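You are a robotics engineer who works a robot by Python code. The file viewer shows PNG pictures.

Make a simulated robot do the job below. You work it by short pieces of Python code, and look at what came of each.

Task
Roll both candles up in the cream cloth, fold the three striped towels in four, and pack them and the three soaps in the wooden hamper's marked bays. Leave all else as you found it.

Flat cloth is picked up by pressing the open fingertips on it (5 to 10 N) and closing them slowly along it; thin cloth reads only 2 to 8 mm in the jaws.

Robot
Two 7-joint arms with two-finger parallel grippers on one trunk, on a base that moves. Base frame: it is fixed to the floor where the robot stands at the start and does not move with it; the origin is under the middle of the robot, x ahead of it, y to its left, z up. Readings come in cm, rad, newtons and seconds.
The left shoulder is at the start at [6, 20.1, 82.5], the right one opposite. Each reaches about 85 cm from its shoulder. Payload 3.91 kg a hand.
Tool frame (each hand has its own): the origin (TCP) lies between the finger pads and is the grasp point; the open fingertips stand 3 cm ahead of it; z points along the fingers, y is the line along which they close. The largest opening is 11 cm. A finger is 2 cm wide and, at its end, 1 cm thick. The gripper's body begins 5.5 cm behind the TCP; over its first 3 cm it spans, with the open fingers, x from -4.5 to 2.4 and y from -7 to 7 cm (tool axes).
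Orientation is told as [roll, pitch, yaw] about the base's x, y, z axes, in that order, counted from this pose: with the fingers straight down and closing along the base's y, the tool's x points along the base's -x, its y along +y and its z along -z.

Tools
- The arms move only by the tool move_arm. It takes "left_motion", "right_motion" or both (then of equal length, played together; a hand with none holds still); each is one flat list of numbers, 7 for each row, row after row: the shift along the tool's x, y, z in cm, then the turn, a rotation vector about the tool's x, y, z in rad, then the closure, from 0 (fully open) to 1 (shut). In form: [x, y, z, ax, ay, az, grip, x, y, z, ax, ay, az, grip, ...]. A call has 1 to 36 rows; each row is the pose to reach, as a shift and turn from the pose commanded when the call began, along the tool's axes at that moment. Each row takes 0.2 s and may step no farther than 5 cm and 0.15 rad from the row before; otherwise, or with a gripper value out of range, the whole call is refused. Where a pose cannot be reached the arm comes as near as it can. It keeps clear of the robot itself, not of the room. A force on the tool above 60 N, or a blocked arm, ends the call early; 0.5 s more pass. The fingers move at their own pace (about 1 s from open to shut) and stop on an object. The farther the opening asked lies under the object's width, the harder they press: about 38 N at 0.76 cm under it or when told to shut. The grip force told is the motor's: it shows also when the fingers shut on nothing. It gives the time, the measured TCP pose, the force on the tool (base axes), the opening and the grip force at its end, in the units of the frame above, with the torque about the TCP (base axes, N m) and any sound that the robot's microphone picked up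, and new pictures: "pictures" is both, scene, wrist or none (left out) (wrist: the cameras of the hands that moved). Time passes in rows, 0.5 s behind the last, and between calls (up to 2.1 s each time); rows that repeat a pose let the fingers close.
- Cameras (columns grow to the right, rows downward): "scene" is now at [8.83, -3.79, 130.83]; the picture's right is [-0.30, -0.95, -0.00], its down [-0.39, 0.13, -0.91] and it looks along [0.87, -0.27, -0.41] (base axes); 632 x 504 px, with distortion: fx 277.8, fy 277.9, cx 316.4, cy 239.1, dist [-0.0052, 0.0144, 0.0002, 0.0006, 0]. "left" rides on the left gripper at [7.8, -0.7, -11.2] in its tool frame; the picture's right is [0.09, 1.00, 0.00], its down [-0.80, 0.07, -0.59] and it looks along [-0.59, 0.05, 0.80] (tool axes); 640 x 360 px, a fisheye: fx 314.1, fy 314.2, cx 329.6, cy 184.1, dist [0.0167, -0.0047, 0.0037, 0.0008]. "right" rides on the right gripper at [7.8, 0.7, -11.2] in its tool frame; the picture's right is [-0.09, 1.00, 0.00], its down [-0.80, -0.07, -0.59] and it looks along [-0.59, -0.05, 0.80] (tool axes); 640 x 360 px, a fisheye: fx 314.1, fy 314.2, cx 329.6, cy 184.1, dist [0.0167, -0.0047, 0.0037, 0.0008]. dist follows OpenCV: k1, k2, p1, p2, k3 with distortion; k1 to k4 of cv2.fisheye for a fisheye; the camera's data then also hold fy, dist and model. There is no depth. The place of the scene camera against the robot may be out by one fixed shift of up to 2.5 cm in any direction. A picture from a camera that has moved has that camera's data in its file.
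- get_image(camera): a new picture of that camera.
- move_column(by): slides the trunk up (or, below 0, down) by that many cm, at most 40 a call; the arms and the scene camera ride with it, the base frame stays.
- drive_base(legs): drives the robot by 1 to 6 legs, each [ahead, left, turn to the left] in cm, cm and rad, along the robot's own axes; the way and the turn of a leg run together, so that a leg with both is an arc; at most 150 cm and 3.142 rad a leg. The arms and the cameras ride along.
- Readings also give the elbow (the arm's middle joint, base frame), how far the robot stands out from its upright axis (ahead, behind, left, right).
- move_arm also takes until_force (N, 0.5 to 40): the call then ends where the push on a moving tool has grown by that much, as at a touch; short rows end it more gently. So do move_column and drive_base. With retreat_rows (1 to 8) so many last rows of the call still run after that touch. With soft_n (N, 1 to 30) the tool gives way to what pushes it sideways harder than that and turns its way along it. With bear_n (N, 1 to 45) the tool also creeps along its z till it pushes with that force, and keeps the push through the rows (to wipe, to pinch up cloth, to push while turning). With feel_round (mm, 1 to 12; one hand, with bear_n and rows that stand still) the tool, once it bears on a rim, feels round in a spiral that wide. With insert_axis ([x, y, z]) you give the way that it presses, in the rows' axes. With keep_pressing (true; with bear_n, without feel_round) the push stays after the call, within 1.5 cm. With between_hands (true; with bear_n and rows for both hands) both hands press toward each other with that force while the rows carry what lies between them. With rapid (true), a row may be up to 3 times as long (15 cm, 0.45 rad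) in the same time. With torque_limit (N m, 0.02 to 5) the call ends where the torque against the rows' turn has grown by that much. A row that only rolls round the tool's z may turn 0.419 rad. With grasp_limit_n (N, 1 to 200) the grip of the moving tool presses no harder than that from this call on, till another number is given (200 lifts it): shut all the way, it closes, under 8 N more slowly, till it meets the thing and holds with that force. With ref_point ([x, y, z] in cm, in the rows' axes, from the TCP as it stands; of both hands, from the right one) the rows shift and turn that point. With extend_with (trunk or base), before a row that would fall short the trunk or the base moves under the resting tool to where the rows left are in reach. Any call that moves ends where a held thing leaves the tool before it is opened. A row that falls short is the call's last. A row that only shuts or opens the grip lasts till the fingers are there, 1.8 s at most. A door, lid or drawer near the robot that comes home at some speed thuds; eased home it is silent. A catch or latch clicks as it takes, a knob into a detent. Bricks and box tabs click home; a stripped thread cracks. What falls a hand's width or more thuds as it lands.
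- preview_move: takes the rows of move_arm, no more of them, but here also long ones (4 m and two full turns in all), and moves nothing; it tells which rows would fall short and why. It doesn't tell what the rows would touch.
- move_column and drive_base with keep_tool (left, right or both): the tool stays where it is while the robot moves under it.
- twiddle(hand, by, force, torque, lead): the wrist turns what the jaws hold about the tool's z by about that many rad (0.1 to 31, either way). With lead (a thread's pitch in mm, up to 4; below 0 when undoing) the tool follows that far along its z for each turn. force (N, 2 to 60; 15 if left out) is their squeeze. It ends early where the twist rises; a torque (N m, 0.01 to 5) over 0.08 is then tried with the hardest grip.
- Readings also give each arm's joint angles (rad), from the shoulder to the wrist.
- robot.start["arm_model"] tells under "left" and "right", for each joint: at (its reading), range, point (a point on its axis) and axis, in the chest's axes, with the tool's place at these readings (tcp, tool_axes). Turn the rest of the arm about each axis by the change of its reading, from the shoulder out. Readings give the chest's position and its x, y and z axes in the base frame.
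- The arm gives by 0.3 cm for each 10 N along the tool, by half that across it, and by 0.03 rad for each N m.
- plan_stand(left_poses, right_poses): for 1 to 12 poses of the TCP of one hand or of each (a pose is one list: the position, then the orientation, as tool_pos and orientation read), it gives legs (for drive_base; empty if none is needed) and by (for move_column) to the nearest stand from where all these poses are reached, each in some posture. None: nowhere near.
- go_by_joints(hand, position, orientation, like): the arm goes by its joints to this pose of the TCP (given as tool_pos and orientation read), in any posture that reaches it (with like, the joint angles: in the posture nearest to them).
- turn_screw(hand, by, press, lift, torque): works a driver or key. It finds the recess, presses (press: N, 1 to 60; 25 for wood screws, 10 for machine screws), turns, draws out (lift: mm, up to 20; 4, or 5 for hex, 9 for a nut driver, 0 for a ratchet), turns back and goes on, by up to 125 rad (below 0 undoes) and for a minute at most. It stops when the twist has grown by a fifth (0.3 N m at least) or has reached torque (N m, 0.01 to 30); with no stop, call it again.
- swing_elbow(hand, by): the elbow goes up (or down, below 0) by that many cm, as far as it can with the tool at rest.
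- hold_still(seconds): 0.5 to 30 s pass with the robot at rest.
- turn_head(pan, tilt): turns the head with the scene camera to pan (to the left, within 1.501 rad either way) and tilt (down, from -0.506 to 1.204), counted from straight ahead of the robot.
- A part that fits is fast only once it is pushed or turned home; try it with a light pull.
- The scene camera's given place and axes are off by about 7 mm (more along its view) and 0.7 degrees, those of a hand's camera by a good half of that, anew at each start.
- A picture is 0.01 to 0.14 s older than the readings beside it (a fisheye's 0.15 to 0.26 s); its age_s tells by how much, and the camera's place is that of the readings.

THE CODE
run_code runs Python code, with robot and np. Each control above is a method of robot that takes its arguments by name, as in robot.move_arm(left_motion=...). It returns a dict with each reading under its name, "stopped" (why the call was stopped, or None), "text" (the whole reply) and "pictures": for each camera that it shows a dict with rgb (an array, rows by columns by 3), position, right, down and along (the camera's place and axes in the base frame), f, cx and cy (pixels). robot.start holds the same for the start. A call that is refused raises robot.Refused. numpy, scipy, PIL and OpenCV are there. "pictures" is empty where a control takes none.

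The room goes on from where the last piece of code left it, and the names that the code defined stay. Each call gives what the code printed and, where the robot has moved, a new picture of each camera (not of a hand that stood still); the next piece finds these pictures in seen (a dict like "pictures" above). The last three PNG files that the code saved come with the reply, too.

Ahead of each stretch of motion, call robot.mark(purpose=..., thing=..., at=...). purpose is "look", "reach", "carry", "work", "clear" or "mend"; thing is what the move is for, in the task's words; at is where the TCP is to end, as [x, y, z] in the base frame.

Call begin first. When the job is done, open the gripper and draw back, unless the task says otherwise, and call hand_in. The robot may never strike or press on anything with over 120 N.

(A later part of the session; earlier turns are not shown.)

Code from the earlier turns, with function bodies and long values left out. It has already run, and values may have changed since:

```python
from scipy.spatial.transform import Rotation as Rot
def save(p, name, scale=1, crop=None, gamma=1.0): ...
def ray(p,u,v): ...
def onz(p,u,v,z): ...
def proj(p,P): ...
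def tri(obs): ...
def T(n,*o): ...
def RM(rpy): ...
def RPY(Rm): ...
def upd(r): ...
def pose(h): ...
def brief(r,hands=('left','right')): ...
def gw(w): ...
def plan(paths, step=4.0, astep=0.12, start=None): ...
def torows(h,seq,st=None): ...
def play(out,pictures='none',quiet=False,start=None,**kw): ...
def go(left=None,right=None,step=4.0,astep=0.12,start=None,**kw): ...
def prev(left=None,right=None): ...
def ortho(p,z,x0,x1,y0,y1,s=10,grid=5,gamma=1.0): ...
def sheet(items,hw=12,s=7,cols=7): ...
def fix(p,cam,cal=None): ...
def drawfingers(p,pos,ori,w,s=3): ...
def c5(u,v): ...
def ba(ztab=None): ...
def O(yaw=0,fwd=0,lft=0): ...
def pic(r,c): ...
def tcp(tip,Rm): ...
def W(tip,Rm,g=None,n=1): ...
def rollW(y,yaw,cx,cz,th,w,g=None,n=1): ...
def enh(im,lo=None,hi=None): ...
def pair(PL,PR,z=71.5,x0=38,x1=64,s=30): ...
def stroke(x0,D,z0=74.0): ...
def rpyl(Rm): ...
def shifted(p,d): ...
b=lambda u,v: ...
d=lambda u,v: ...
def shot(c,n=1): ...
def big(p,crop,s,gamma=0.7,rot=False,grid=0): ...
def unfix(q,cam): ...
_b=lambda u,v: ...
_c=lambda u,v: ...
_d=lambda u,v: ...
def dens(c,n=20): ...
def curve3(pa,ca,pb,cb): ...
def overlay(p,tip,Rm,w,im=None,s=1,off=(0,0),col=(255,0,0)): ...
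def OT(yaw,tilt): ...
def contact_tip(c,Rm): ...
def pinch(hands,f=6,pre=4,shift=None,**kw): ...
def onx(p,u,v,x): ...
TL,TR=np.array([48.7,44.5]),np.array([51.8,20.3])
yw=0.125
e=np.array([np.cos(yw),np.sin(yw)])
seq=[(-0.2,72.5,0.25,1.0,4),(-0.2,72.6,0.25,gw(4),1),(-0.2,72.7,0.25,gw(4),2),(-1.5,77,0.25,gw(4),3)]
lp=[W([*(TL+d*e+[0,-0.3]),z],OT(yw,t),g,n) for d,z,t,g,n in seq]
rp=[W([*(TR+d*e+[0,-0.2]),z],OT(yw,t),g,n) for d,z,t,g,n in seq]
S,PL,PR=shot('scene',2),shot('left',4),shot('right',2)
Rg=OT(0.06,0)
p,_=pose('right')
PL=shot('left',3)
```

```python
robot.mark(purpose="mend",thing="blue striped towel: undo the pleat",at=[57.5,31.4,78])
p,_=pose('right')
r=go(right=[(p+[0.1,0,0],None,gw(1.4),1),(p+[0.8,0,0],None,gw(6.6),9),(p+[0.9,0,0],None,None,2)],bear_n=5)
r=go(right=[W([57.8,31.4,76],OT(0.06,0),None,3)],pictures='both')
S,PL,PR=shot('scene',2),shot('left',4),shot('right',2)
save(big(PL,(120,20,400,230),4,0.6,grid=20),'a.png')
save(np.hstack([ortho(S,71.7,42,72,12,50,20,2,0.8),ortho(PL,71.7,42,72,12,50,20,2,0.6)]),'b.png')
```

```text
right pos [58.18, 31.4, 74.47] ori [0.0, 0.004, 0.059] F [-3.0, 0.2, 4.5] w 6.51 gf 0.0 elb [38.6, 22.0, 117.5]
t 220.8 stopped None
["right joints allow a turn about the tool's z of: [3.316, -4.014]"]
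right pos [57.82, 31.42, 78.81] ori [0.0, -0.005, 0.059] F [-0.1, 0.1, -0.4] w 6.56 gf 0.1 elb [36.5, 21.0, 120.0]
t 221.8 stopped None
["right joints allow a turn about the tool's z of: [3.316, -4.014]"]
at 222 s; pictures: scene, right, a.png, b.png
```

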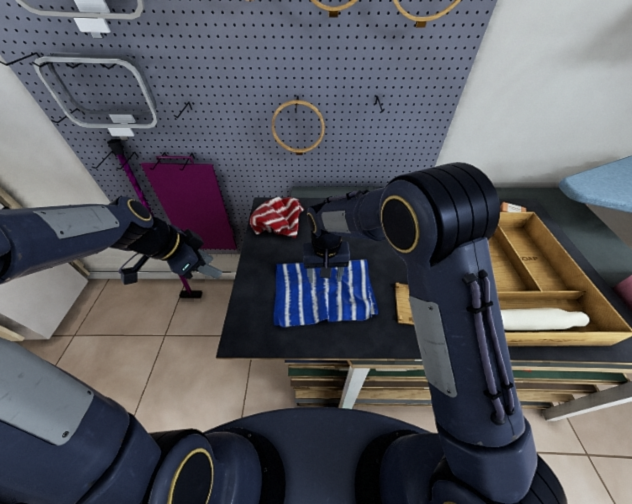

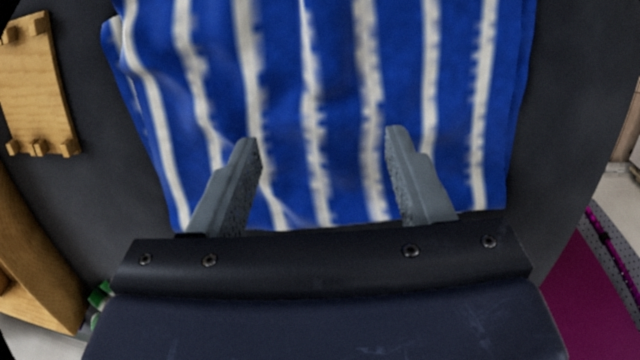

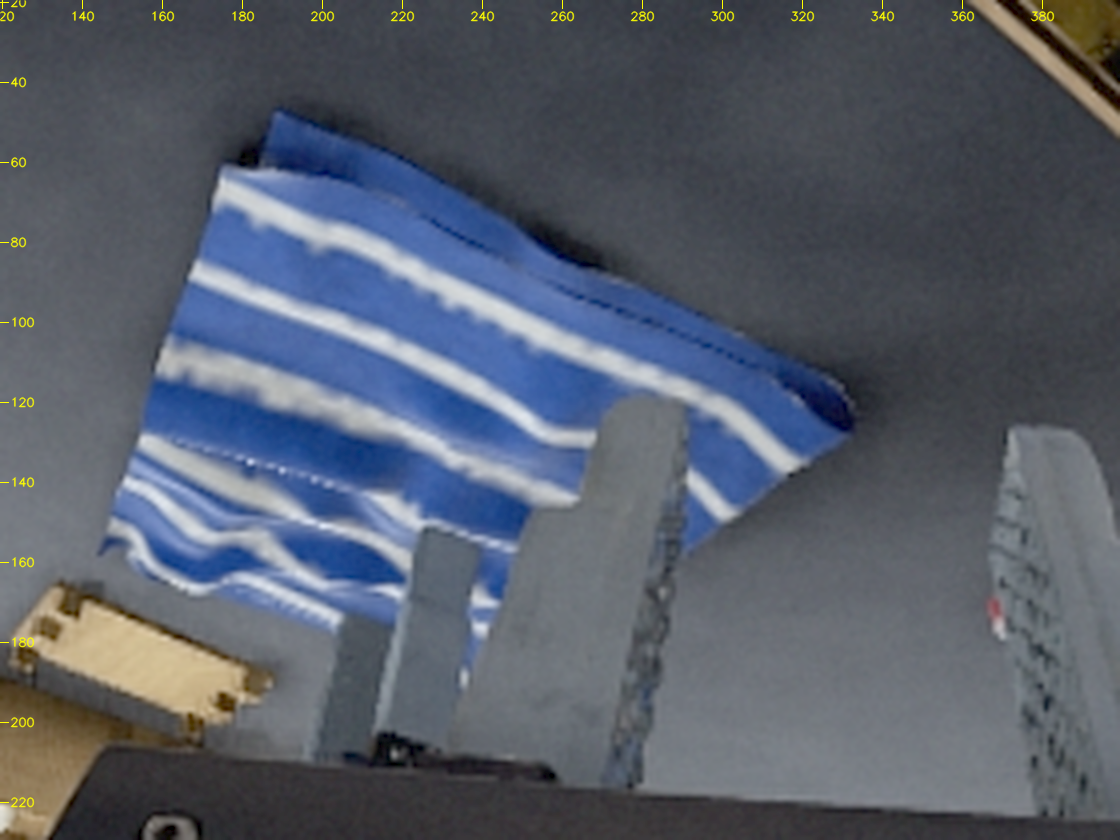

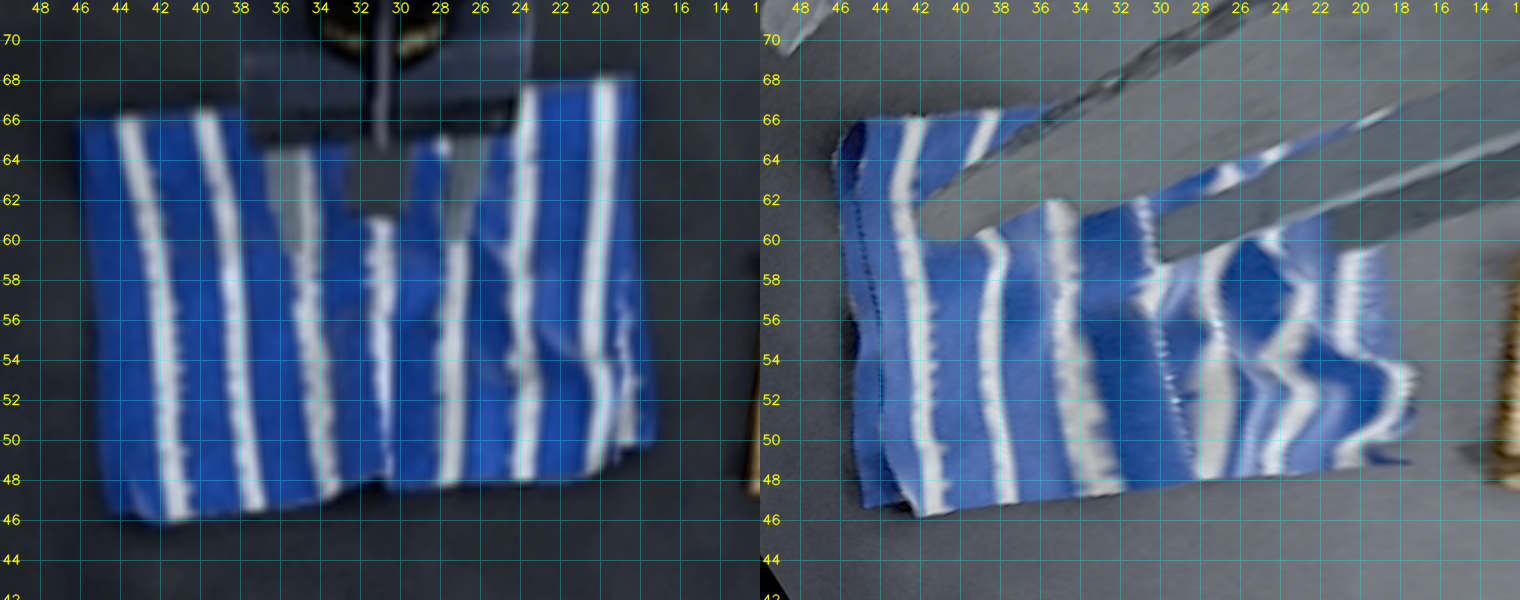

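```python
robot.mark(purpose="work",thing="blue striped towel: smooth the upper layer back",at=[64,31.6,74.5])
Rg=OT(0.06,0)
r=go(right=[W([60.5,31.5,73.5],Rg,gw(9),2),W([60.5,31.5,72.0],Rg,gw(9),2)],quiet=True)
p,_=pose('right')
r=go(right=[(None,None,None,4),(p+[3.0,0.15,0],None,None,7)],bear_n=4)
robot.mark(purpose="reach",thing="blue striped towel's middle line",at=[47.5,31.2,74.5])
RN=OT(0.08,0.55); RF=OT(0.06,0.25)
r=go(left=[W([49,46,80],OT(-0.3,0.55),gw(4.5)),W([46.3,31.2,76.3],RN,gw(4.5))],right=[W([64,31.7,75],Rg,gw(7)),W([66,31.9,75.5],RF,gw(4.5))],step=3,pictures='both')
S,PL,PR=shot('scene',2),shot('left',4),shot('right',2)
save(np.vstack([big(PL,(60,0,600,230),2.6,0.6,grid=20),big(PR,(60,0,600,230),2.6,0.8,grid=20)]),'a.png')
save(np.hstack([ortho(PL,71.5,42,72,12,50,20,2,0.6),ortho(PR,71.7,42,72,12,50,20,2,0.8)]),'b.png')
```

```text
right pos [63.41, 31.68, 74.48] ori [0.0, 0.002, 0.061] F [-2.6, -0.1, 3.9] w 8.94 gf 0.1 elb [41.0, 21.9, 114.6]
t 225.6 stopped None
["right joints allow a turn about the tool's z of: [3.142, -3.84]"]
left pos [44.77, 31.08, 78.88] ori [0.002, -0.545, 0.082] F [-0.6, 0.0, 0.4] w 4.43 gf 0.0 elb [15.3, 31.2, 121.4]
right pos [65.38, 31.84, 78.24] ori [-0.002, -0.253, 0.061] F [0.0, 0.1, -0.4] w 4.46 gf 0.0 elb [37.8, 22.5, 118.1]
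t 230.4 stopped None
["left joints allow a turn about the tool's z of: [5.236, 0.0]", "right joints allow a turn about the tool's z of: [1.396, -4.014]"]
at 230 s; pictures: scene, right, left, a.png, b.png
```

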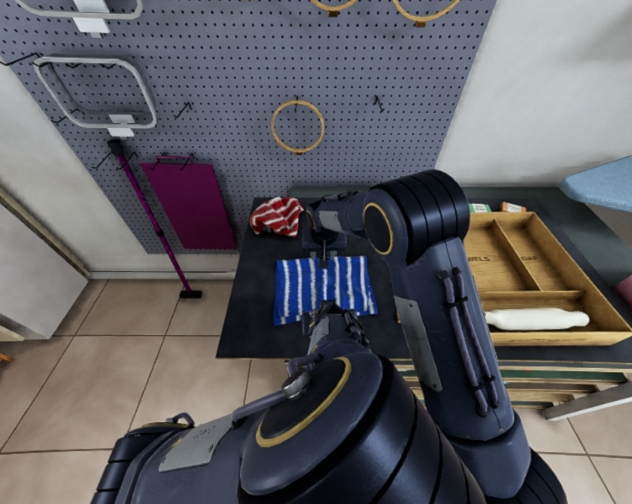

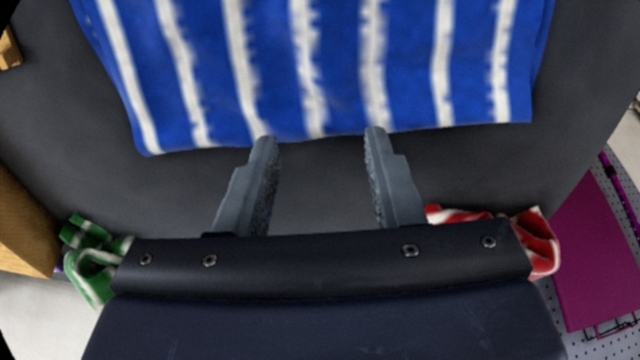

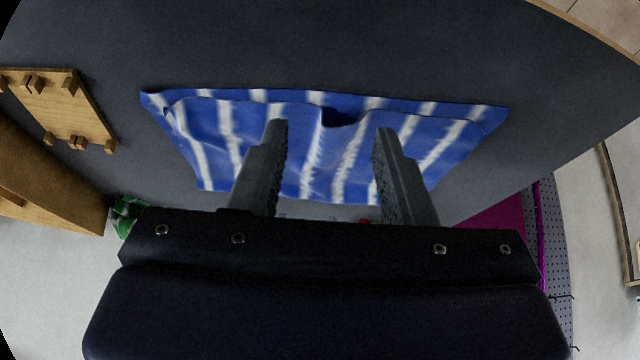

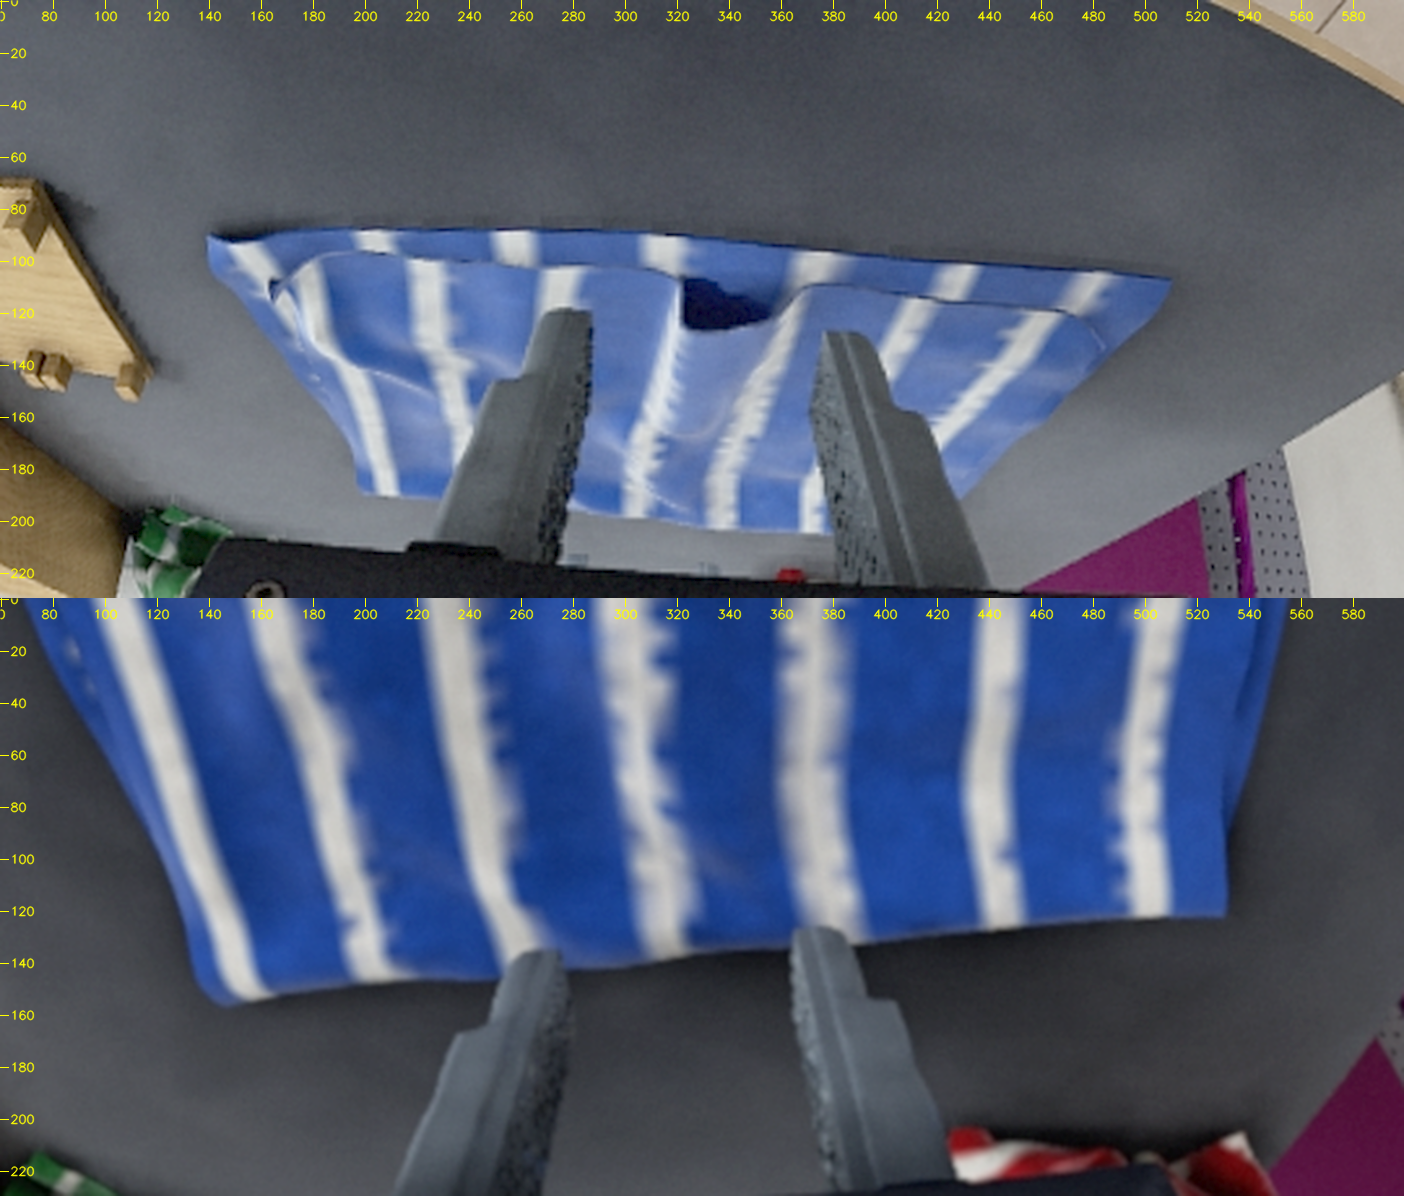

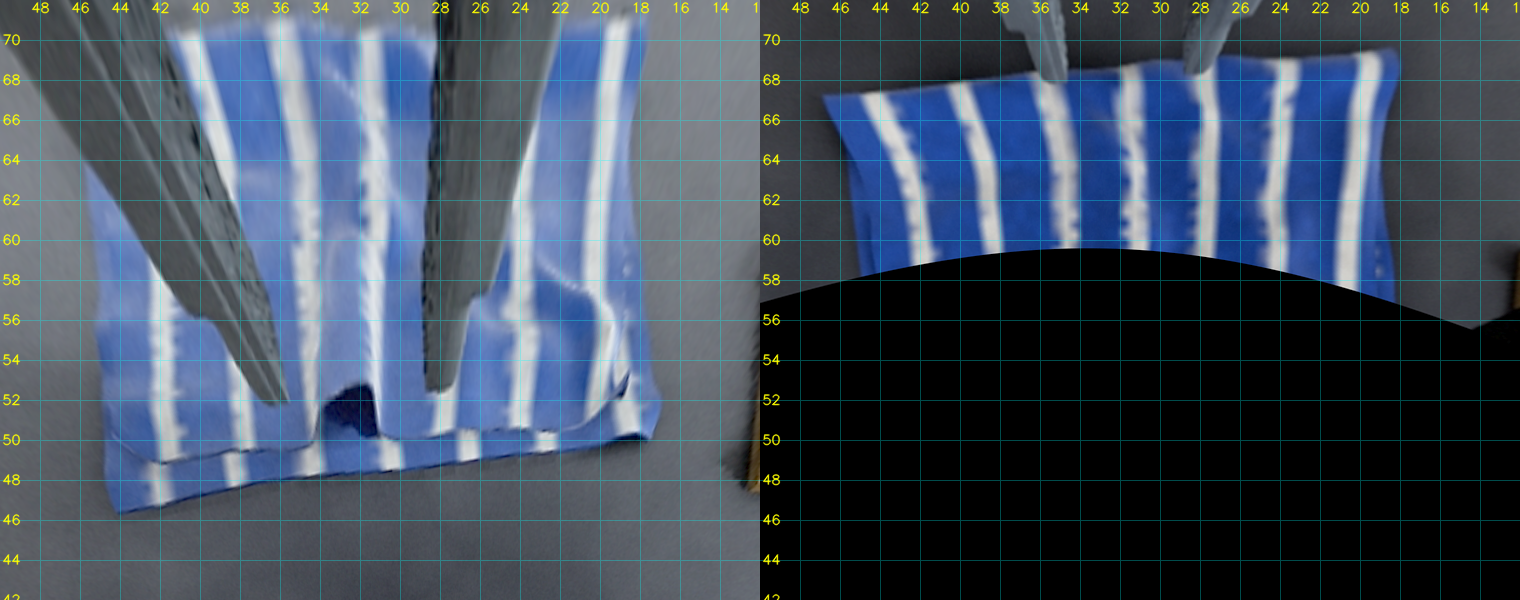

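```python
RN=OT(0.1,0.55); RF=OT(0.06,0.25)
tN=contact_tip([49.3,30.95,71.45],RN); tF=contact_tip([66.2,32.3,71.55],RF); print(tN,tF)
prev(left=[W(tN,RN)[:2],W(tN+[4,0,17],RN)[:2],W([60.5,32,88],OT(0.03,0.55))[:2]],right=[W(tF,RF)[:2],W(tF+[4,0,17],RF)[:2],W([77.6,32.5,88],OT(0.03,0.25))[:2]])
for D in (25,32,40):
    print(D)
    prev(left=[W([60.5,32,88],OT(0.03,0.55))[:2],W([60.5,-5+D,85],None or OT(0.03,0.55))[:2],W([60.5,-20+D,74],OT(0.03,0.55))[:2]],right=[W([77.6,32.5,88],OT(0.03,0.25))[:2],W([77.6,-5+D,85],OT(0.03,0.25))[:2],W([77.6,-19.5+D,74],OT(0.03,0.25))[:2]])
```

```text
[50.15 31.04 71.97] [67.17 32.36 71.8 ]
every row is in reach
25
every row is in reach
32
every row is in reach
40
every row is in reach
at 230 s; pictures: scene
```

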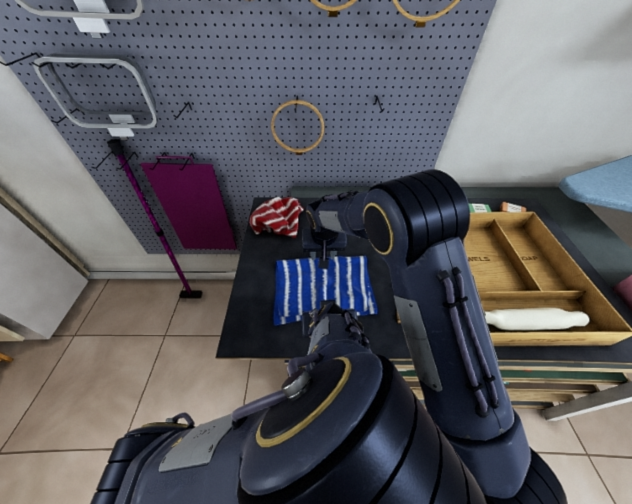

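```python
r=go(left=[W(tN-0.4*RN[:,2],RN,gw(5),3)],right=[W(tF-0.5*RF[:,2],RF,gw(5),3)],quiet=True)
def pinch(hands,f=7,pre=5,n=8,**kw):
    a={}
    for h in hands:
        p,Rm=pose(h); s=-Rm[:,0].copy(); s[2]=0; s*=0.25/np.linalg.norm(s)
        a[h]=[(None,None,None,pre),(p+s,None,1.0,n),(None,None,1.0,2)]
    return go(bear_n=f,grasp_limit_n=35,**a,**kw)
r=pinch(['left','right'],pictures='both')
PL,PR=shot('left',3),shot('right',2)
save(np.vstack([big(PL,(60,30,600,230),2.6,0.6,grid=20),big(PR,(60,0,600,230),2.6,0.8,grid=20)]),'a.png')
```

```text
left pos [48.95, 30.89, 74.44] ori [-0.005, -0.559, 0.096] F [-2.8, -0.5, 6.9] w 0.3 gf 38.0 elb [21.4, 28.7, 118.3]
right pos [66.76, 32.39, 74.61] ori [0.007, -0.255, 0.061] F [-1.9, -0.5, 7.2] w 0.68 gf 7.2 elb [39.9, 23.3, 115.3]
t 240.2 stopped None
["left joints allow a turn about the tool's z of: [6.283, -4.712]", "right joints allow a turn about the tool's z of: [0.524, -4.014]"]
at 240 s; pictures: scene, right, left, a.png
```

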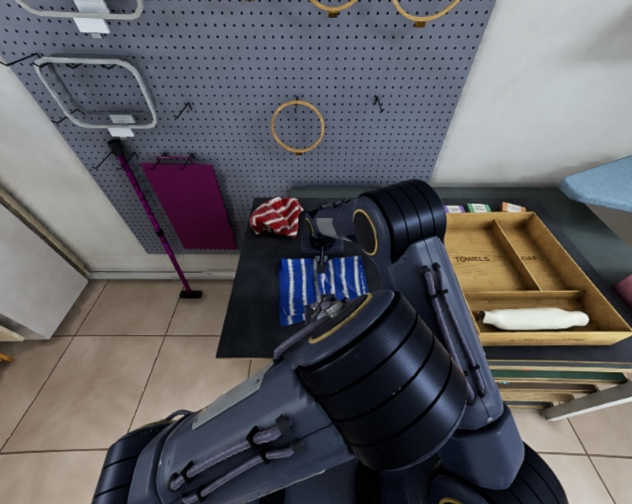

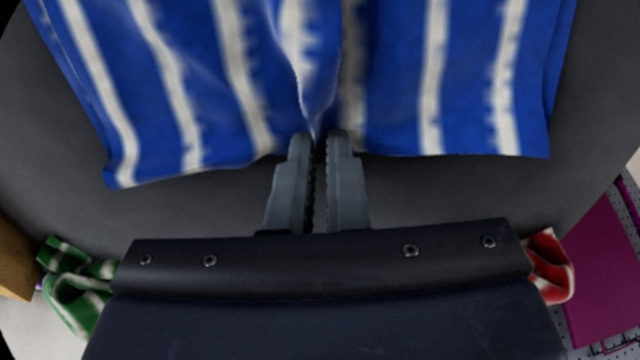

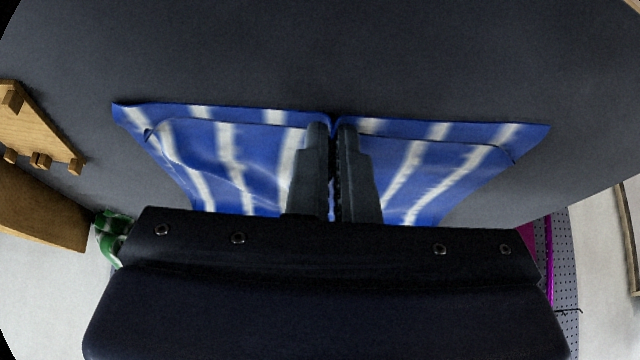

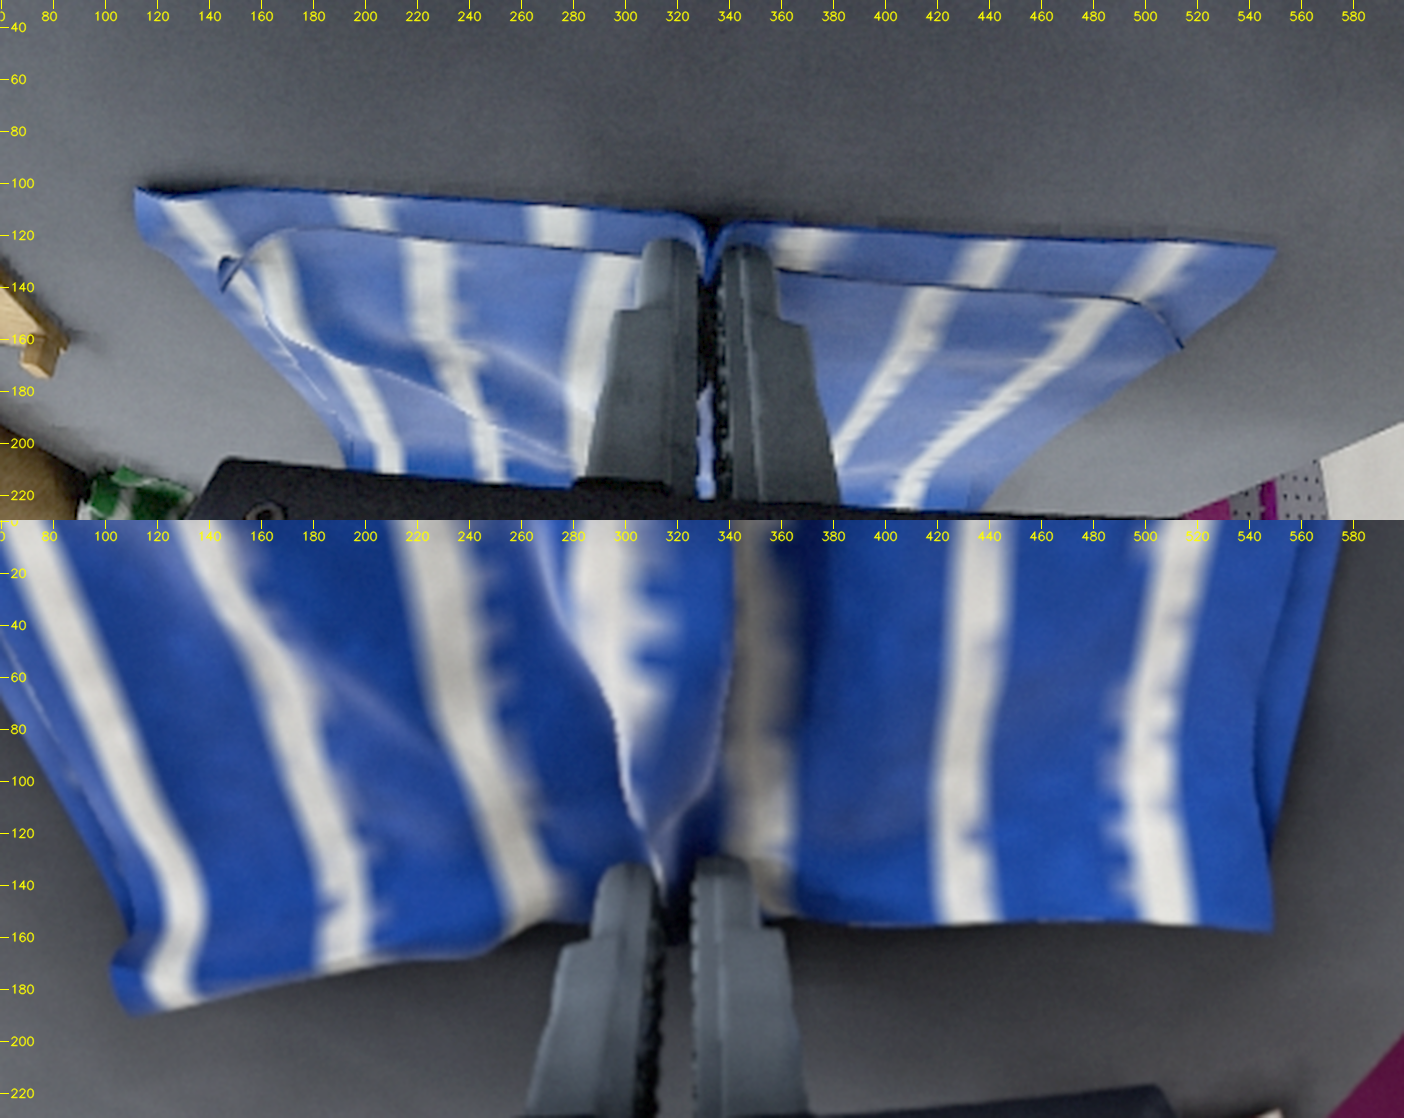

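```python
robot.mark(purpose="work",thing="blue striped towel: second fold",at=[59,31.5,92])
def tip(h): p,Rm=pose(h); return p+3*Rm[:,2]
tN,tF=tip('left'),tip('right'); print(tN,tF,np.linalg.norm(tN-tF))
RN2,RF2=OT(0.035,0.5),OT(0.035,0.28)
r=go(left=[W(tN+[0,0,2],RN,1.0,3),W(tN+[0,0.2,11],RN,1.0,6),W([59.9,31.4,89.5],RN2,1.0,6)],right=[W(tF+[0,0,2],RF,1.0,3),W(tF+[0,-0.2,11],RF,1.0,6),W([77.0,32,89.4],RF2,1.0,6)],pictures='both')
S,PL,PR=shot('scene',2),shot('left',3),shot('right',2)
save(np.vstack([big(PL,(130,0,530,230),3,0.6,grid=20),big(PR,(130,0,530,230),3,0.8,grid=20)]),'a.png')
```

```text
[50.54 31.03 71.9 ] [67.51 32.46 71.71] 17.040048809266345
left pos [57.48, 31.29, 91.01] ori [0.005, -0.515, 0.045] F [6.6, -0.4, 0.2] w 0.3 gf 37.9 elb [21.1, 37.3, 124.8]
right pos [76.04, 31.98, 91.92] ori [0.0, -0.26, 0.037] F [-7.8, -0.1, -0.4] w 0.19 gf 37.5 elb [41.2, 21.5, 114.6]
t 243.7 stopped None
['left hand out of reach, approached as far as the arm can: row 15 (row 15: the arm would meet the other arm; short by 1.7 cm and 0.017 rad)', "left joints allow a turn about the tool's z of: [4.363, -0.873]", "right joints allow a turn about the tool's z of: [0.0, -3.491]"]
at 244 s; pictures: scene, right, left, a.png
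```

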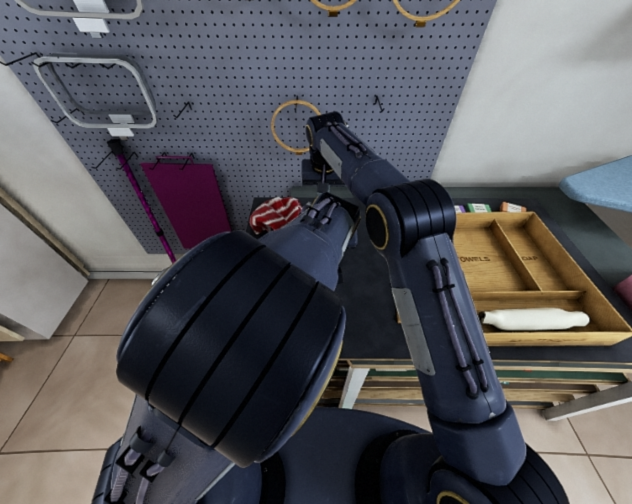

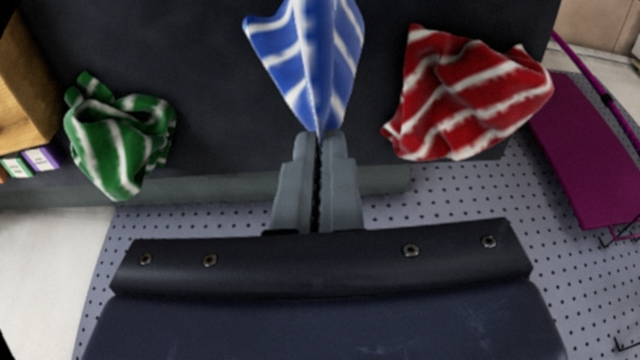

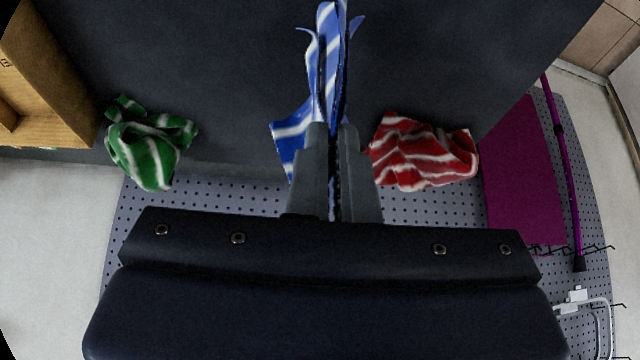

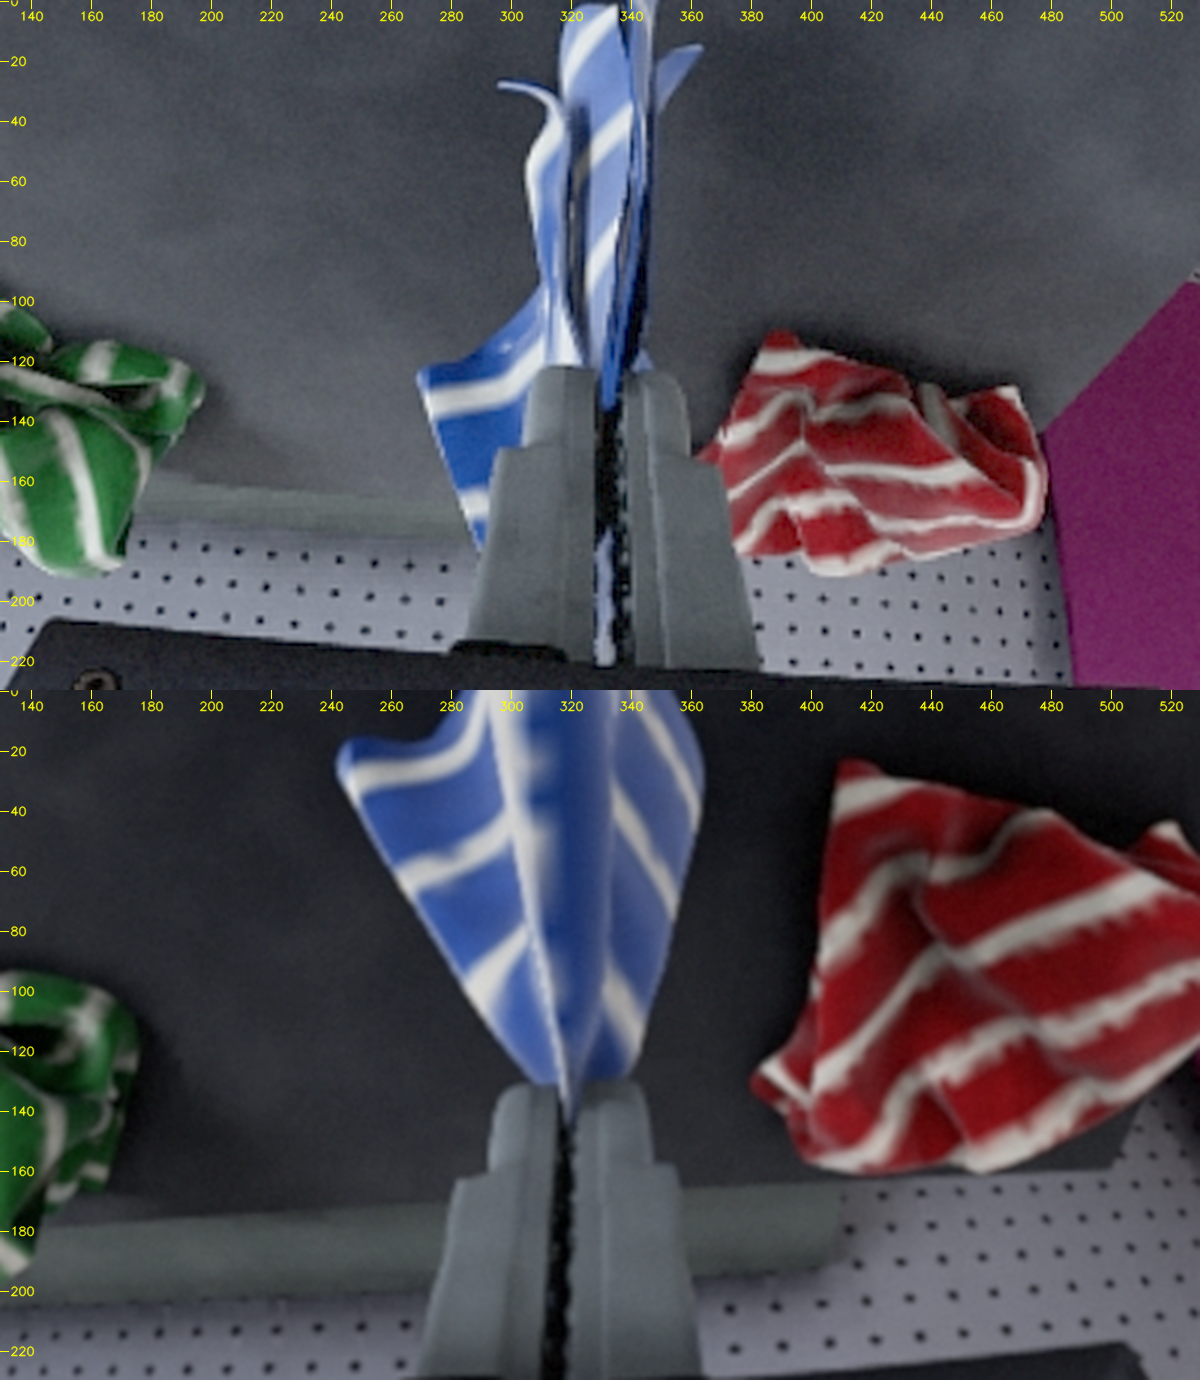

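```python
tN,tF=tip('left'),tip('right'); print(tN,tF)
RN2,RF2=OT(0.035,0.63),OT(0.035,0.2)
r=go(left=[W(tN+[0.4,0,0.6],RN2,1.0,3)],right=[W(tF+[-0.4,0,0],RF2,1.0,3)],pictures='none')
tN,tF=tip('left'),tip('right'); print(tN,tF,np.linalg.norm(tN-tF))
```

```text
[58.96 31.37 88.4 ] [76.81 32.01 89.02]
left pos [57.45, 31.31, 91.39] ori [0.002, -0.62, 0.035] F [1.2, -0.1, -0.1] w 0.3 gf 38.2 elb [19.4, 36.5, 124.7]
right pos [76.02, 31.93, 92.0] ori [-0.002, -0.211, 0.028] F [-2.0, 0.2, -0.3] w 0.19 gf 38.1 elb [42.0, 21.7, 113.3]
t 245.5 stopped None
["left joints allow a turn about the tool's z of: [4.538, -0.698]", "right joints allow a turn about the tool's z of: [0.0, -3.491]"]
[59.19 31.38 88.95] [76.65 31.94 89.07] 17.465937355023236
at 245 s; pictures: scene, left
```

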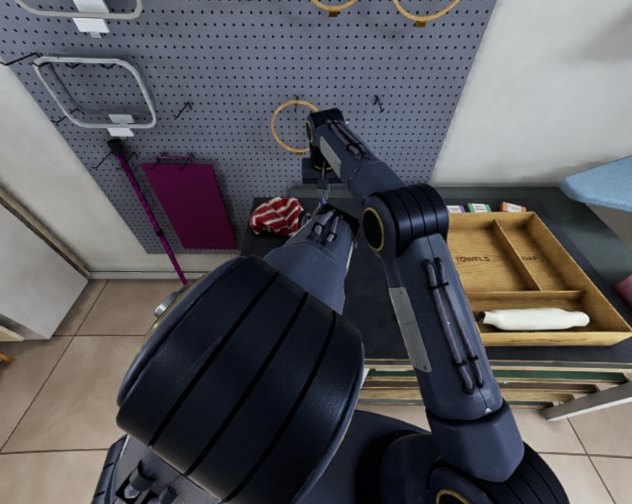

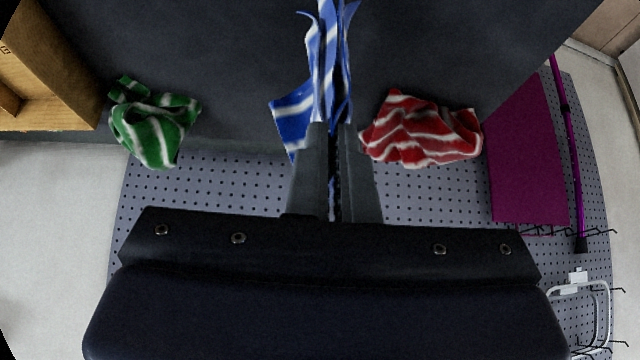

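```python
robot.mark(purpose="carry",thing="blue striped towel",at=[59,-20,77])
r=upd(robot.drive_base(legs=[[0,-28,0]])); brief(r); print(r['robot x, y, heading'])
def RX(a,Rm): return Rot.from_euler('x',a).as_matrix()@Rm
def laypath(seq,xN=60.0,sep=17.3,tNl=0.52,tFl=0.1):
    lp=[W([xN,y-0.28,z],RX(a,OT(0.033,tNl)),g,n) for y,z,a,g,n in seq]
    rp=[W([xN+sep,y+0.28,z],RX(a,OT(0.033,tFl)),g,n) for y,z,a,g,n in seq]
    return lp,rp
seq=[(-3.5,87,0.05,1.0,5),(-11.5,80.5,0.2,1.0,6),(-15.5,77.3,0.3,1.0,4),(-19.3,74.3,0.3,1.0,4)]
lp,rp=laypath(seq)
p=prev(left=[w[:2] for w in lp],right=[w[:2] for w in rp])
```

```text
left pos [57.47, 3.97, 91.34] ori [0.002, -0.62, 0.038] F [2.4, 0.1, -0.2] w 0.3 gf 38.7 elb [19.5, 9.0, 124.7]
right pos [76.11, 4.72, 91.96] ori [-0.002, -0.211, 0.031] F [-2.8, -0.1, -0.4] w 0.19 gf 37.8 elb [42.5, -6.5, 113.2]
t 248.6 stopped None
[9.1, 5.07, 0.002]
left hand would fall short: row 1, 2 (row 1: the arm would meet the other arm; short by 6.3 cm and 0.087 rad; another posture of the arm reaches the last pose; with extend_with the robot looks for a place from which the rows are in reach)
at 249 s; pictures: scene, right, left
```

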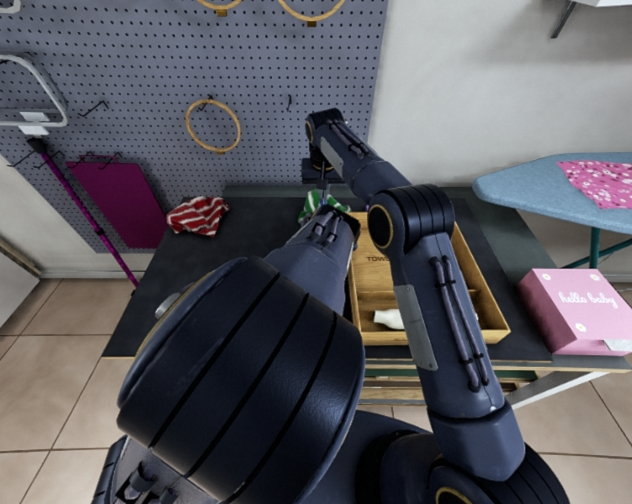

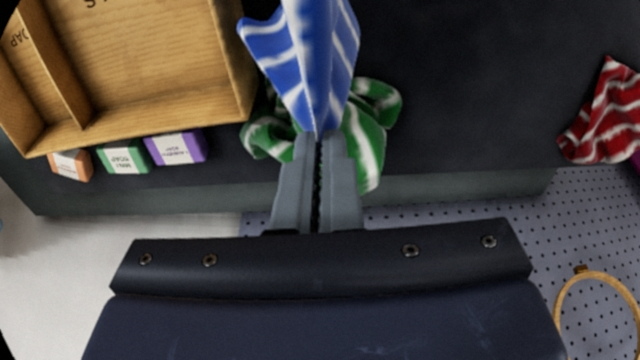

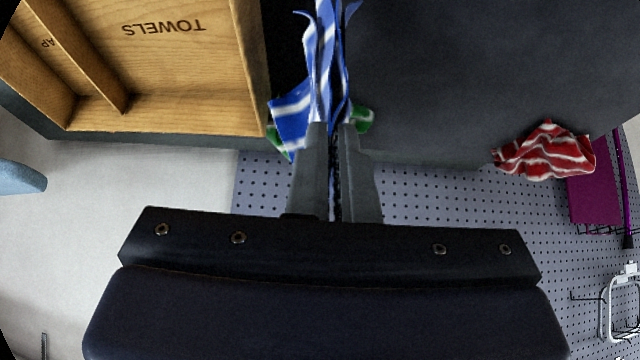

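```python
def prevfine(left=None,right=None,step=4.0,astep=0.12):
    paths={}
    if left is not None: paths['left']=left
    if right is not None: paths['right']=right
    out=plan(paths,step,astep)
    n=len(next(iter(out.values())))
    if n>36: idx=np.linspace(0,n-1,36).round().astype(int); out={h:[out[h][i] for i in idx] for h in out}
    r=robot.preview_move(**{h+'_motion':torows(h,out[h]) for h in out}); ok='every row is in reach' in r['text']
    print(r['text']); return ok
def laypath(seq,xN=60.0,sep=17.3,tNl=0.52,tFl=0.1,kN=1.0):
    lp=[W([xN,y-0.28,z],RX(a*kN,OT(0.033,tNl)),g,n) for y,z,a,g,n in seq]
    rp=[W([xN+sep,y+0.28,z],RX(a,OT(0.033,tFl)),g,n) for y,z,a,g,n in seq]
    return lp,rp
for kw in (dict(),dict(kN=0),dict(kN=-0.5),dict(kN=0,tNl=0.6,tFl=0.2),dict(kN=-1,tNl=0.5,tFl=0.2)):
    print(kw); lp,rp=laypath(seq,**kw); prevfine(lp,rp)
```

```text
{}
left hand would fall short: row 2, 3, 4, 5, 6, 7 (row 2: the arm would meet the other arm; short by 1.1 cm and 0.017 rad; another posture of the arm reaches the last pose; with extend_with the robot looks for a place from which the rows are in reach)
{'kN': 0}
left hand would fall short: row 3, 4, 5, 6, 7 (row 3: the arm would meet the other arm; short by 1.4 cm and 0.017 rad; another posture of the arm reaches the last pose; with extend_with the robot looks for a place from which the rows are in reach)
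{'kN': -0.5}
left hand would fall short: row 3, 4, 5, 6, 7 (row 3: the arm would meet the other arm; short by 1.1 cm and 0.017 rad; another posture of the arm reaches the last pose; with extend_with the robot looks for a place from which the rows are in reach)
{'kN': 0, 'tNl': 0.6, 'tFl': 0.2}
every row is in reach
{'kN': -1, 'tNl': 0.5, 'tFl': 0.2}
every row is in reach
at 251 s; pictures: scene
```

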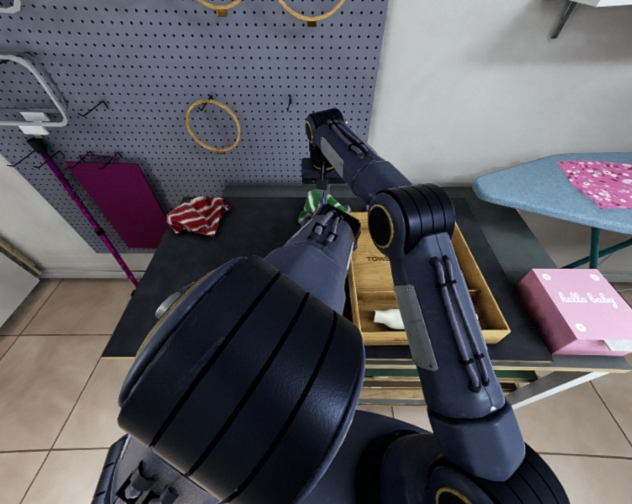

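```python
lp,rp=laypath(seq,kN=0,tNl=0.6,tFl=0.2)
r=go(left=lp,right=rp,pictures='both')
S,PL,PR=shot('scene',2),shot('left',3),shot('right',2)
save(np.vstack([big(PL,(160,0,640,230),2.8,0.6,grid=20),big(PR,(160,0,640,230),2.8,0.8,grid=20)]),'a.png')
```

```text
left pos [58.31, -19.65, 76.84] ori [-0.004, -0.599, 0.037] F [0.0, 0.0, 0.7] w 0.3 gf 37.4 elb [22.8, -5.2, 107.8]
right pos [76.71, -19.89, 77.19] ori [0.305, -0.199, -0.026] F [-0.4, 0.0, -0.2] w 0.19 gf 37.8 elb [44.1, -24.8, 109.6]
t 255.8 stopped None
["left joints allow a turn about the tool's z of: [4.538, -0.349]", "right joints allow a turn about the tool's z of: [0.349, -3.142]"]
at 256 s; pictures: scene, right, left, a.png
```

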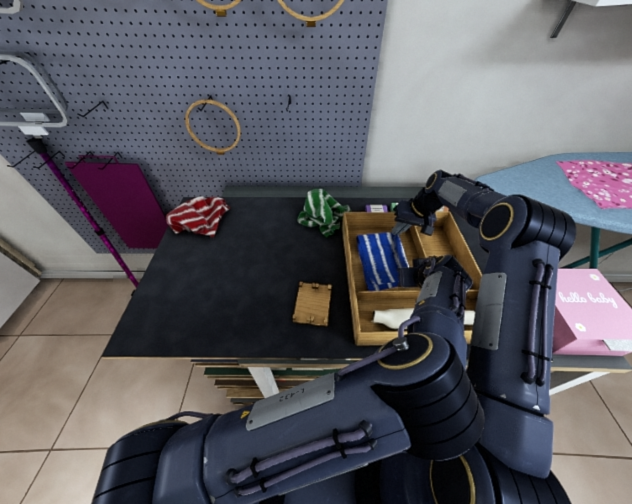

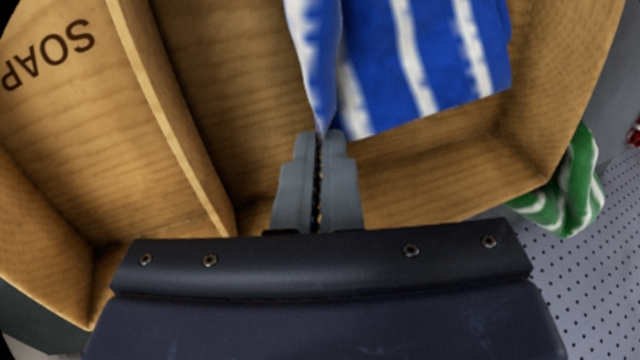

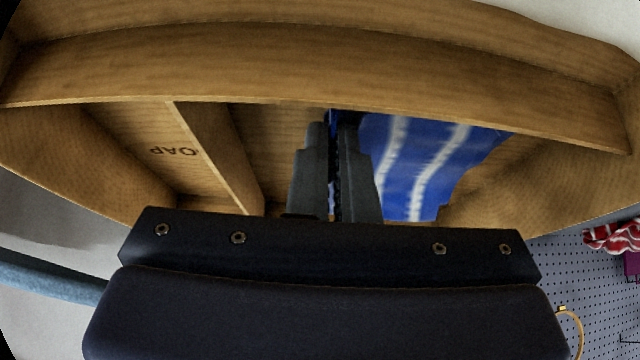

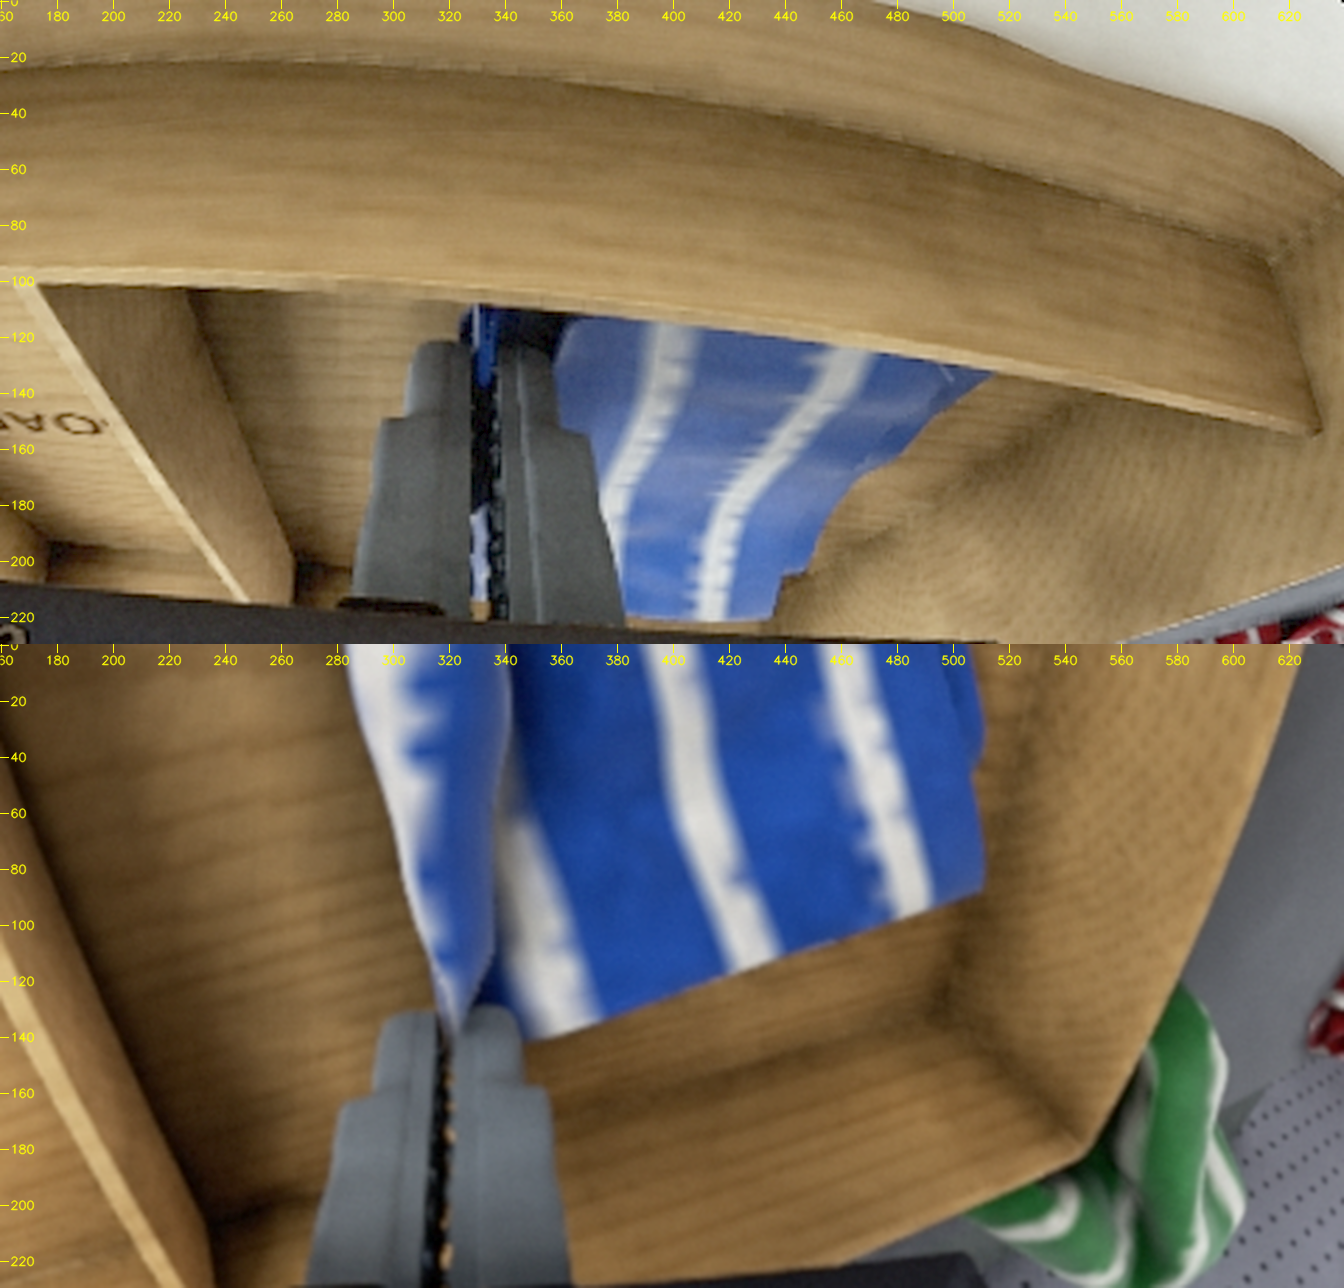

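```python
lp,rp=laypath([(-20.0,73.4,0.3,1.0,2)],kN=0,tNl=0.6,tFl=0.2)
r=go(left=lp,right=rp,quiet=True)
robot.mark(purpose="clear",thing="blue striped towel",at=[55,-12,90])
lp,rp=laypath([(-20.0,73.5,0.3,gw(3),1),(-20.2,73.7,0.3,gw(3),2),(-21,78,0.3,gw(3),3)],kN=0,tNl=0.6,tFl=0.2)
lp+= [W([57,-6,88],OT(0,0.45),gw(4))]; rp+=[W([76,-24,86],RX(0.2,OT(0,0.2)),gw(4))]
if prevfine(lp,rp):
    r=go(left=lp,right=rp,pictures='both')
    S,PL,PR=shot('scene',2),shot('left',4),shot('right',2)
    save(np.vstack([big(PL,(100,0,580,230),2.8,0.7,grid=20),big(PR,(160,0,640,230),2.8,0.9,grid=20)]),'a.png')
```

```text
every row is in reach
left pos [55.72, -6.04, 90.76] ori [0.01, -0.449, -0.004] F [-0.4, 0.0, 0.2] w 4.1 gf 0.1 elb [21.6, 6.9, 122.9]
right pos [75.44, -24.64, 88.83] ori [0.204, -0.201, -0.045] F [0.0, 0.2, -0.3] w 4.1 gf 0.1 elb [40.7, -24.9, 115.0]
t 259.5 stopped None
["left joints allow a turn about the tool's z of: [4.363, -2.967]", "right joints allow a turn about the tool's z of: [3.491, -3.142]"]
at 260 s; pictures: scene, right, left, a.png
```

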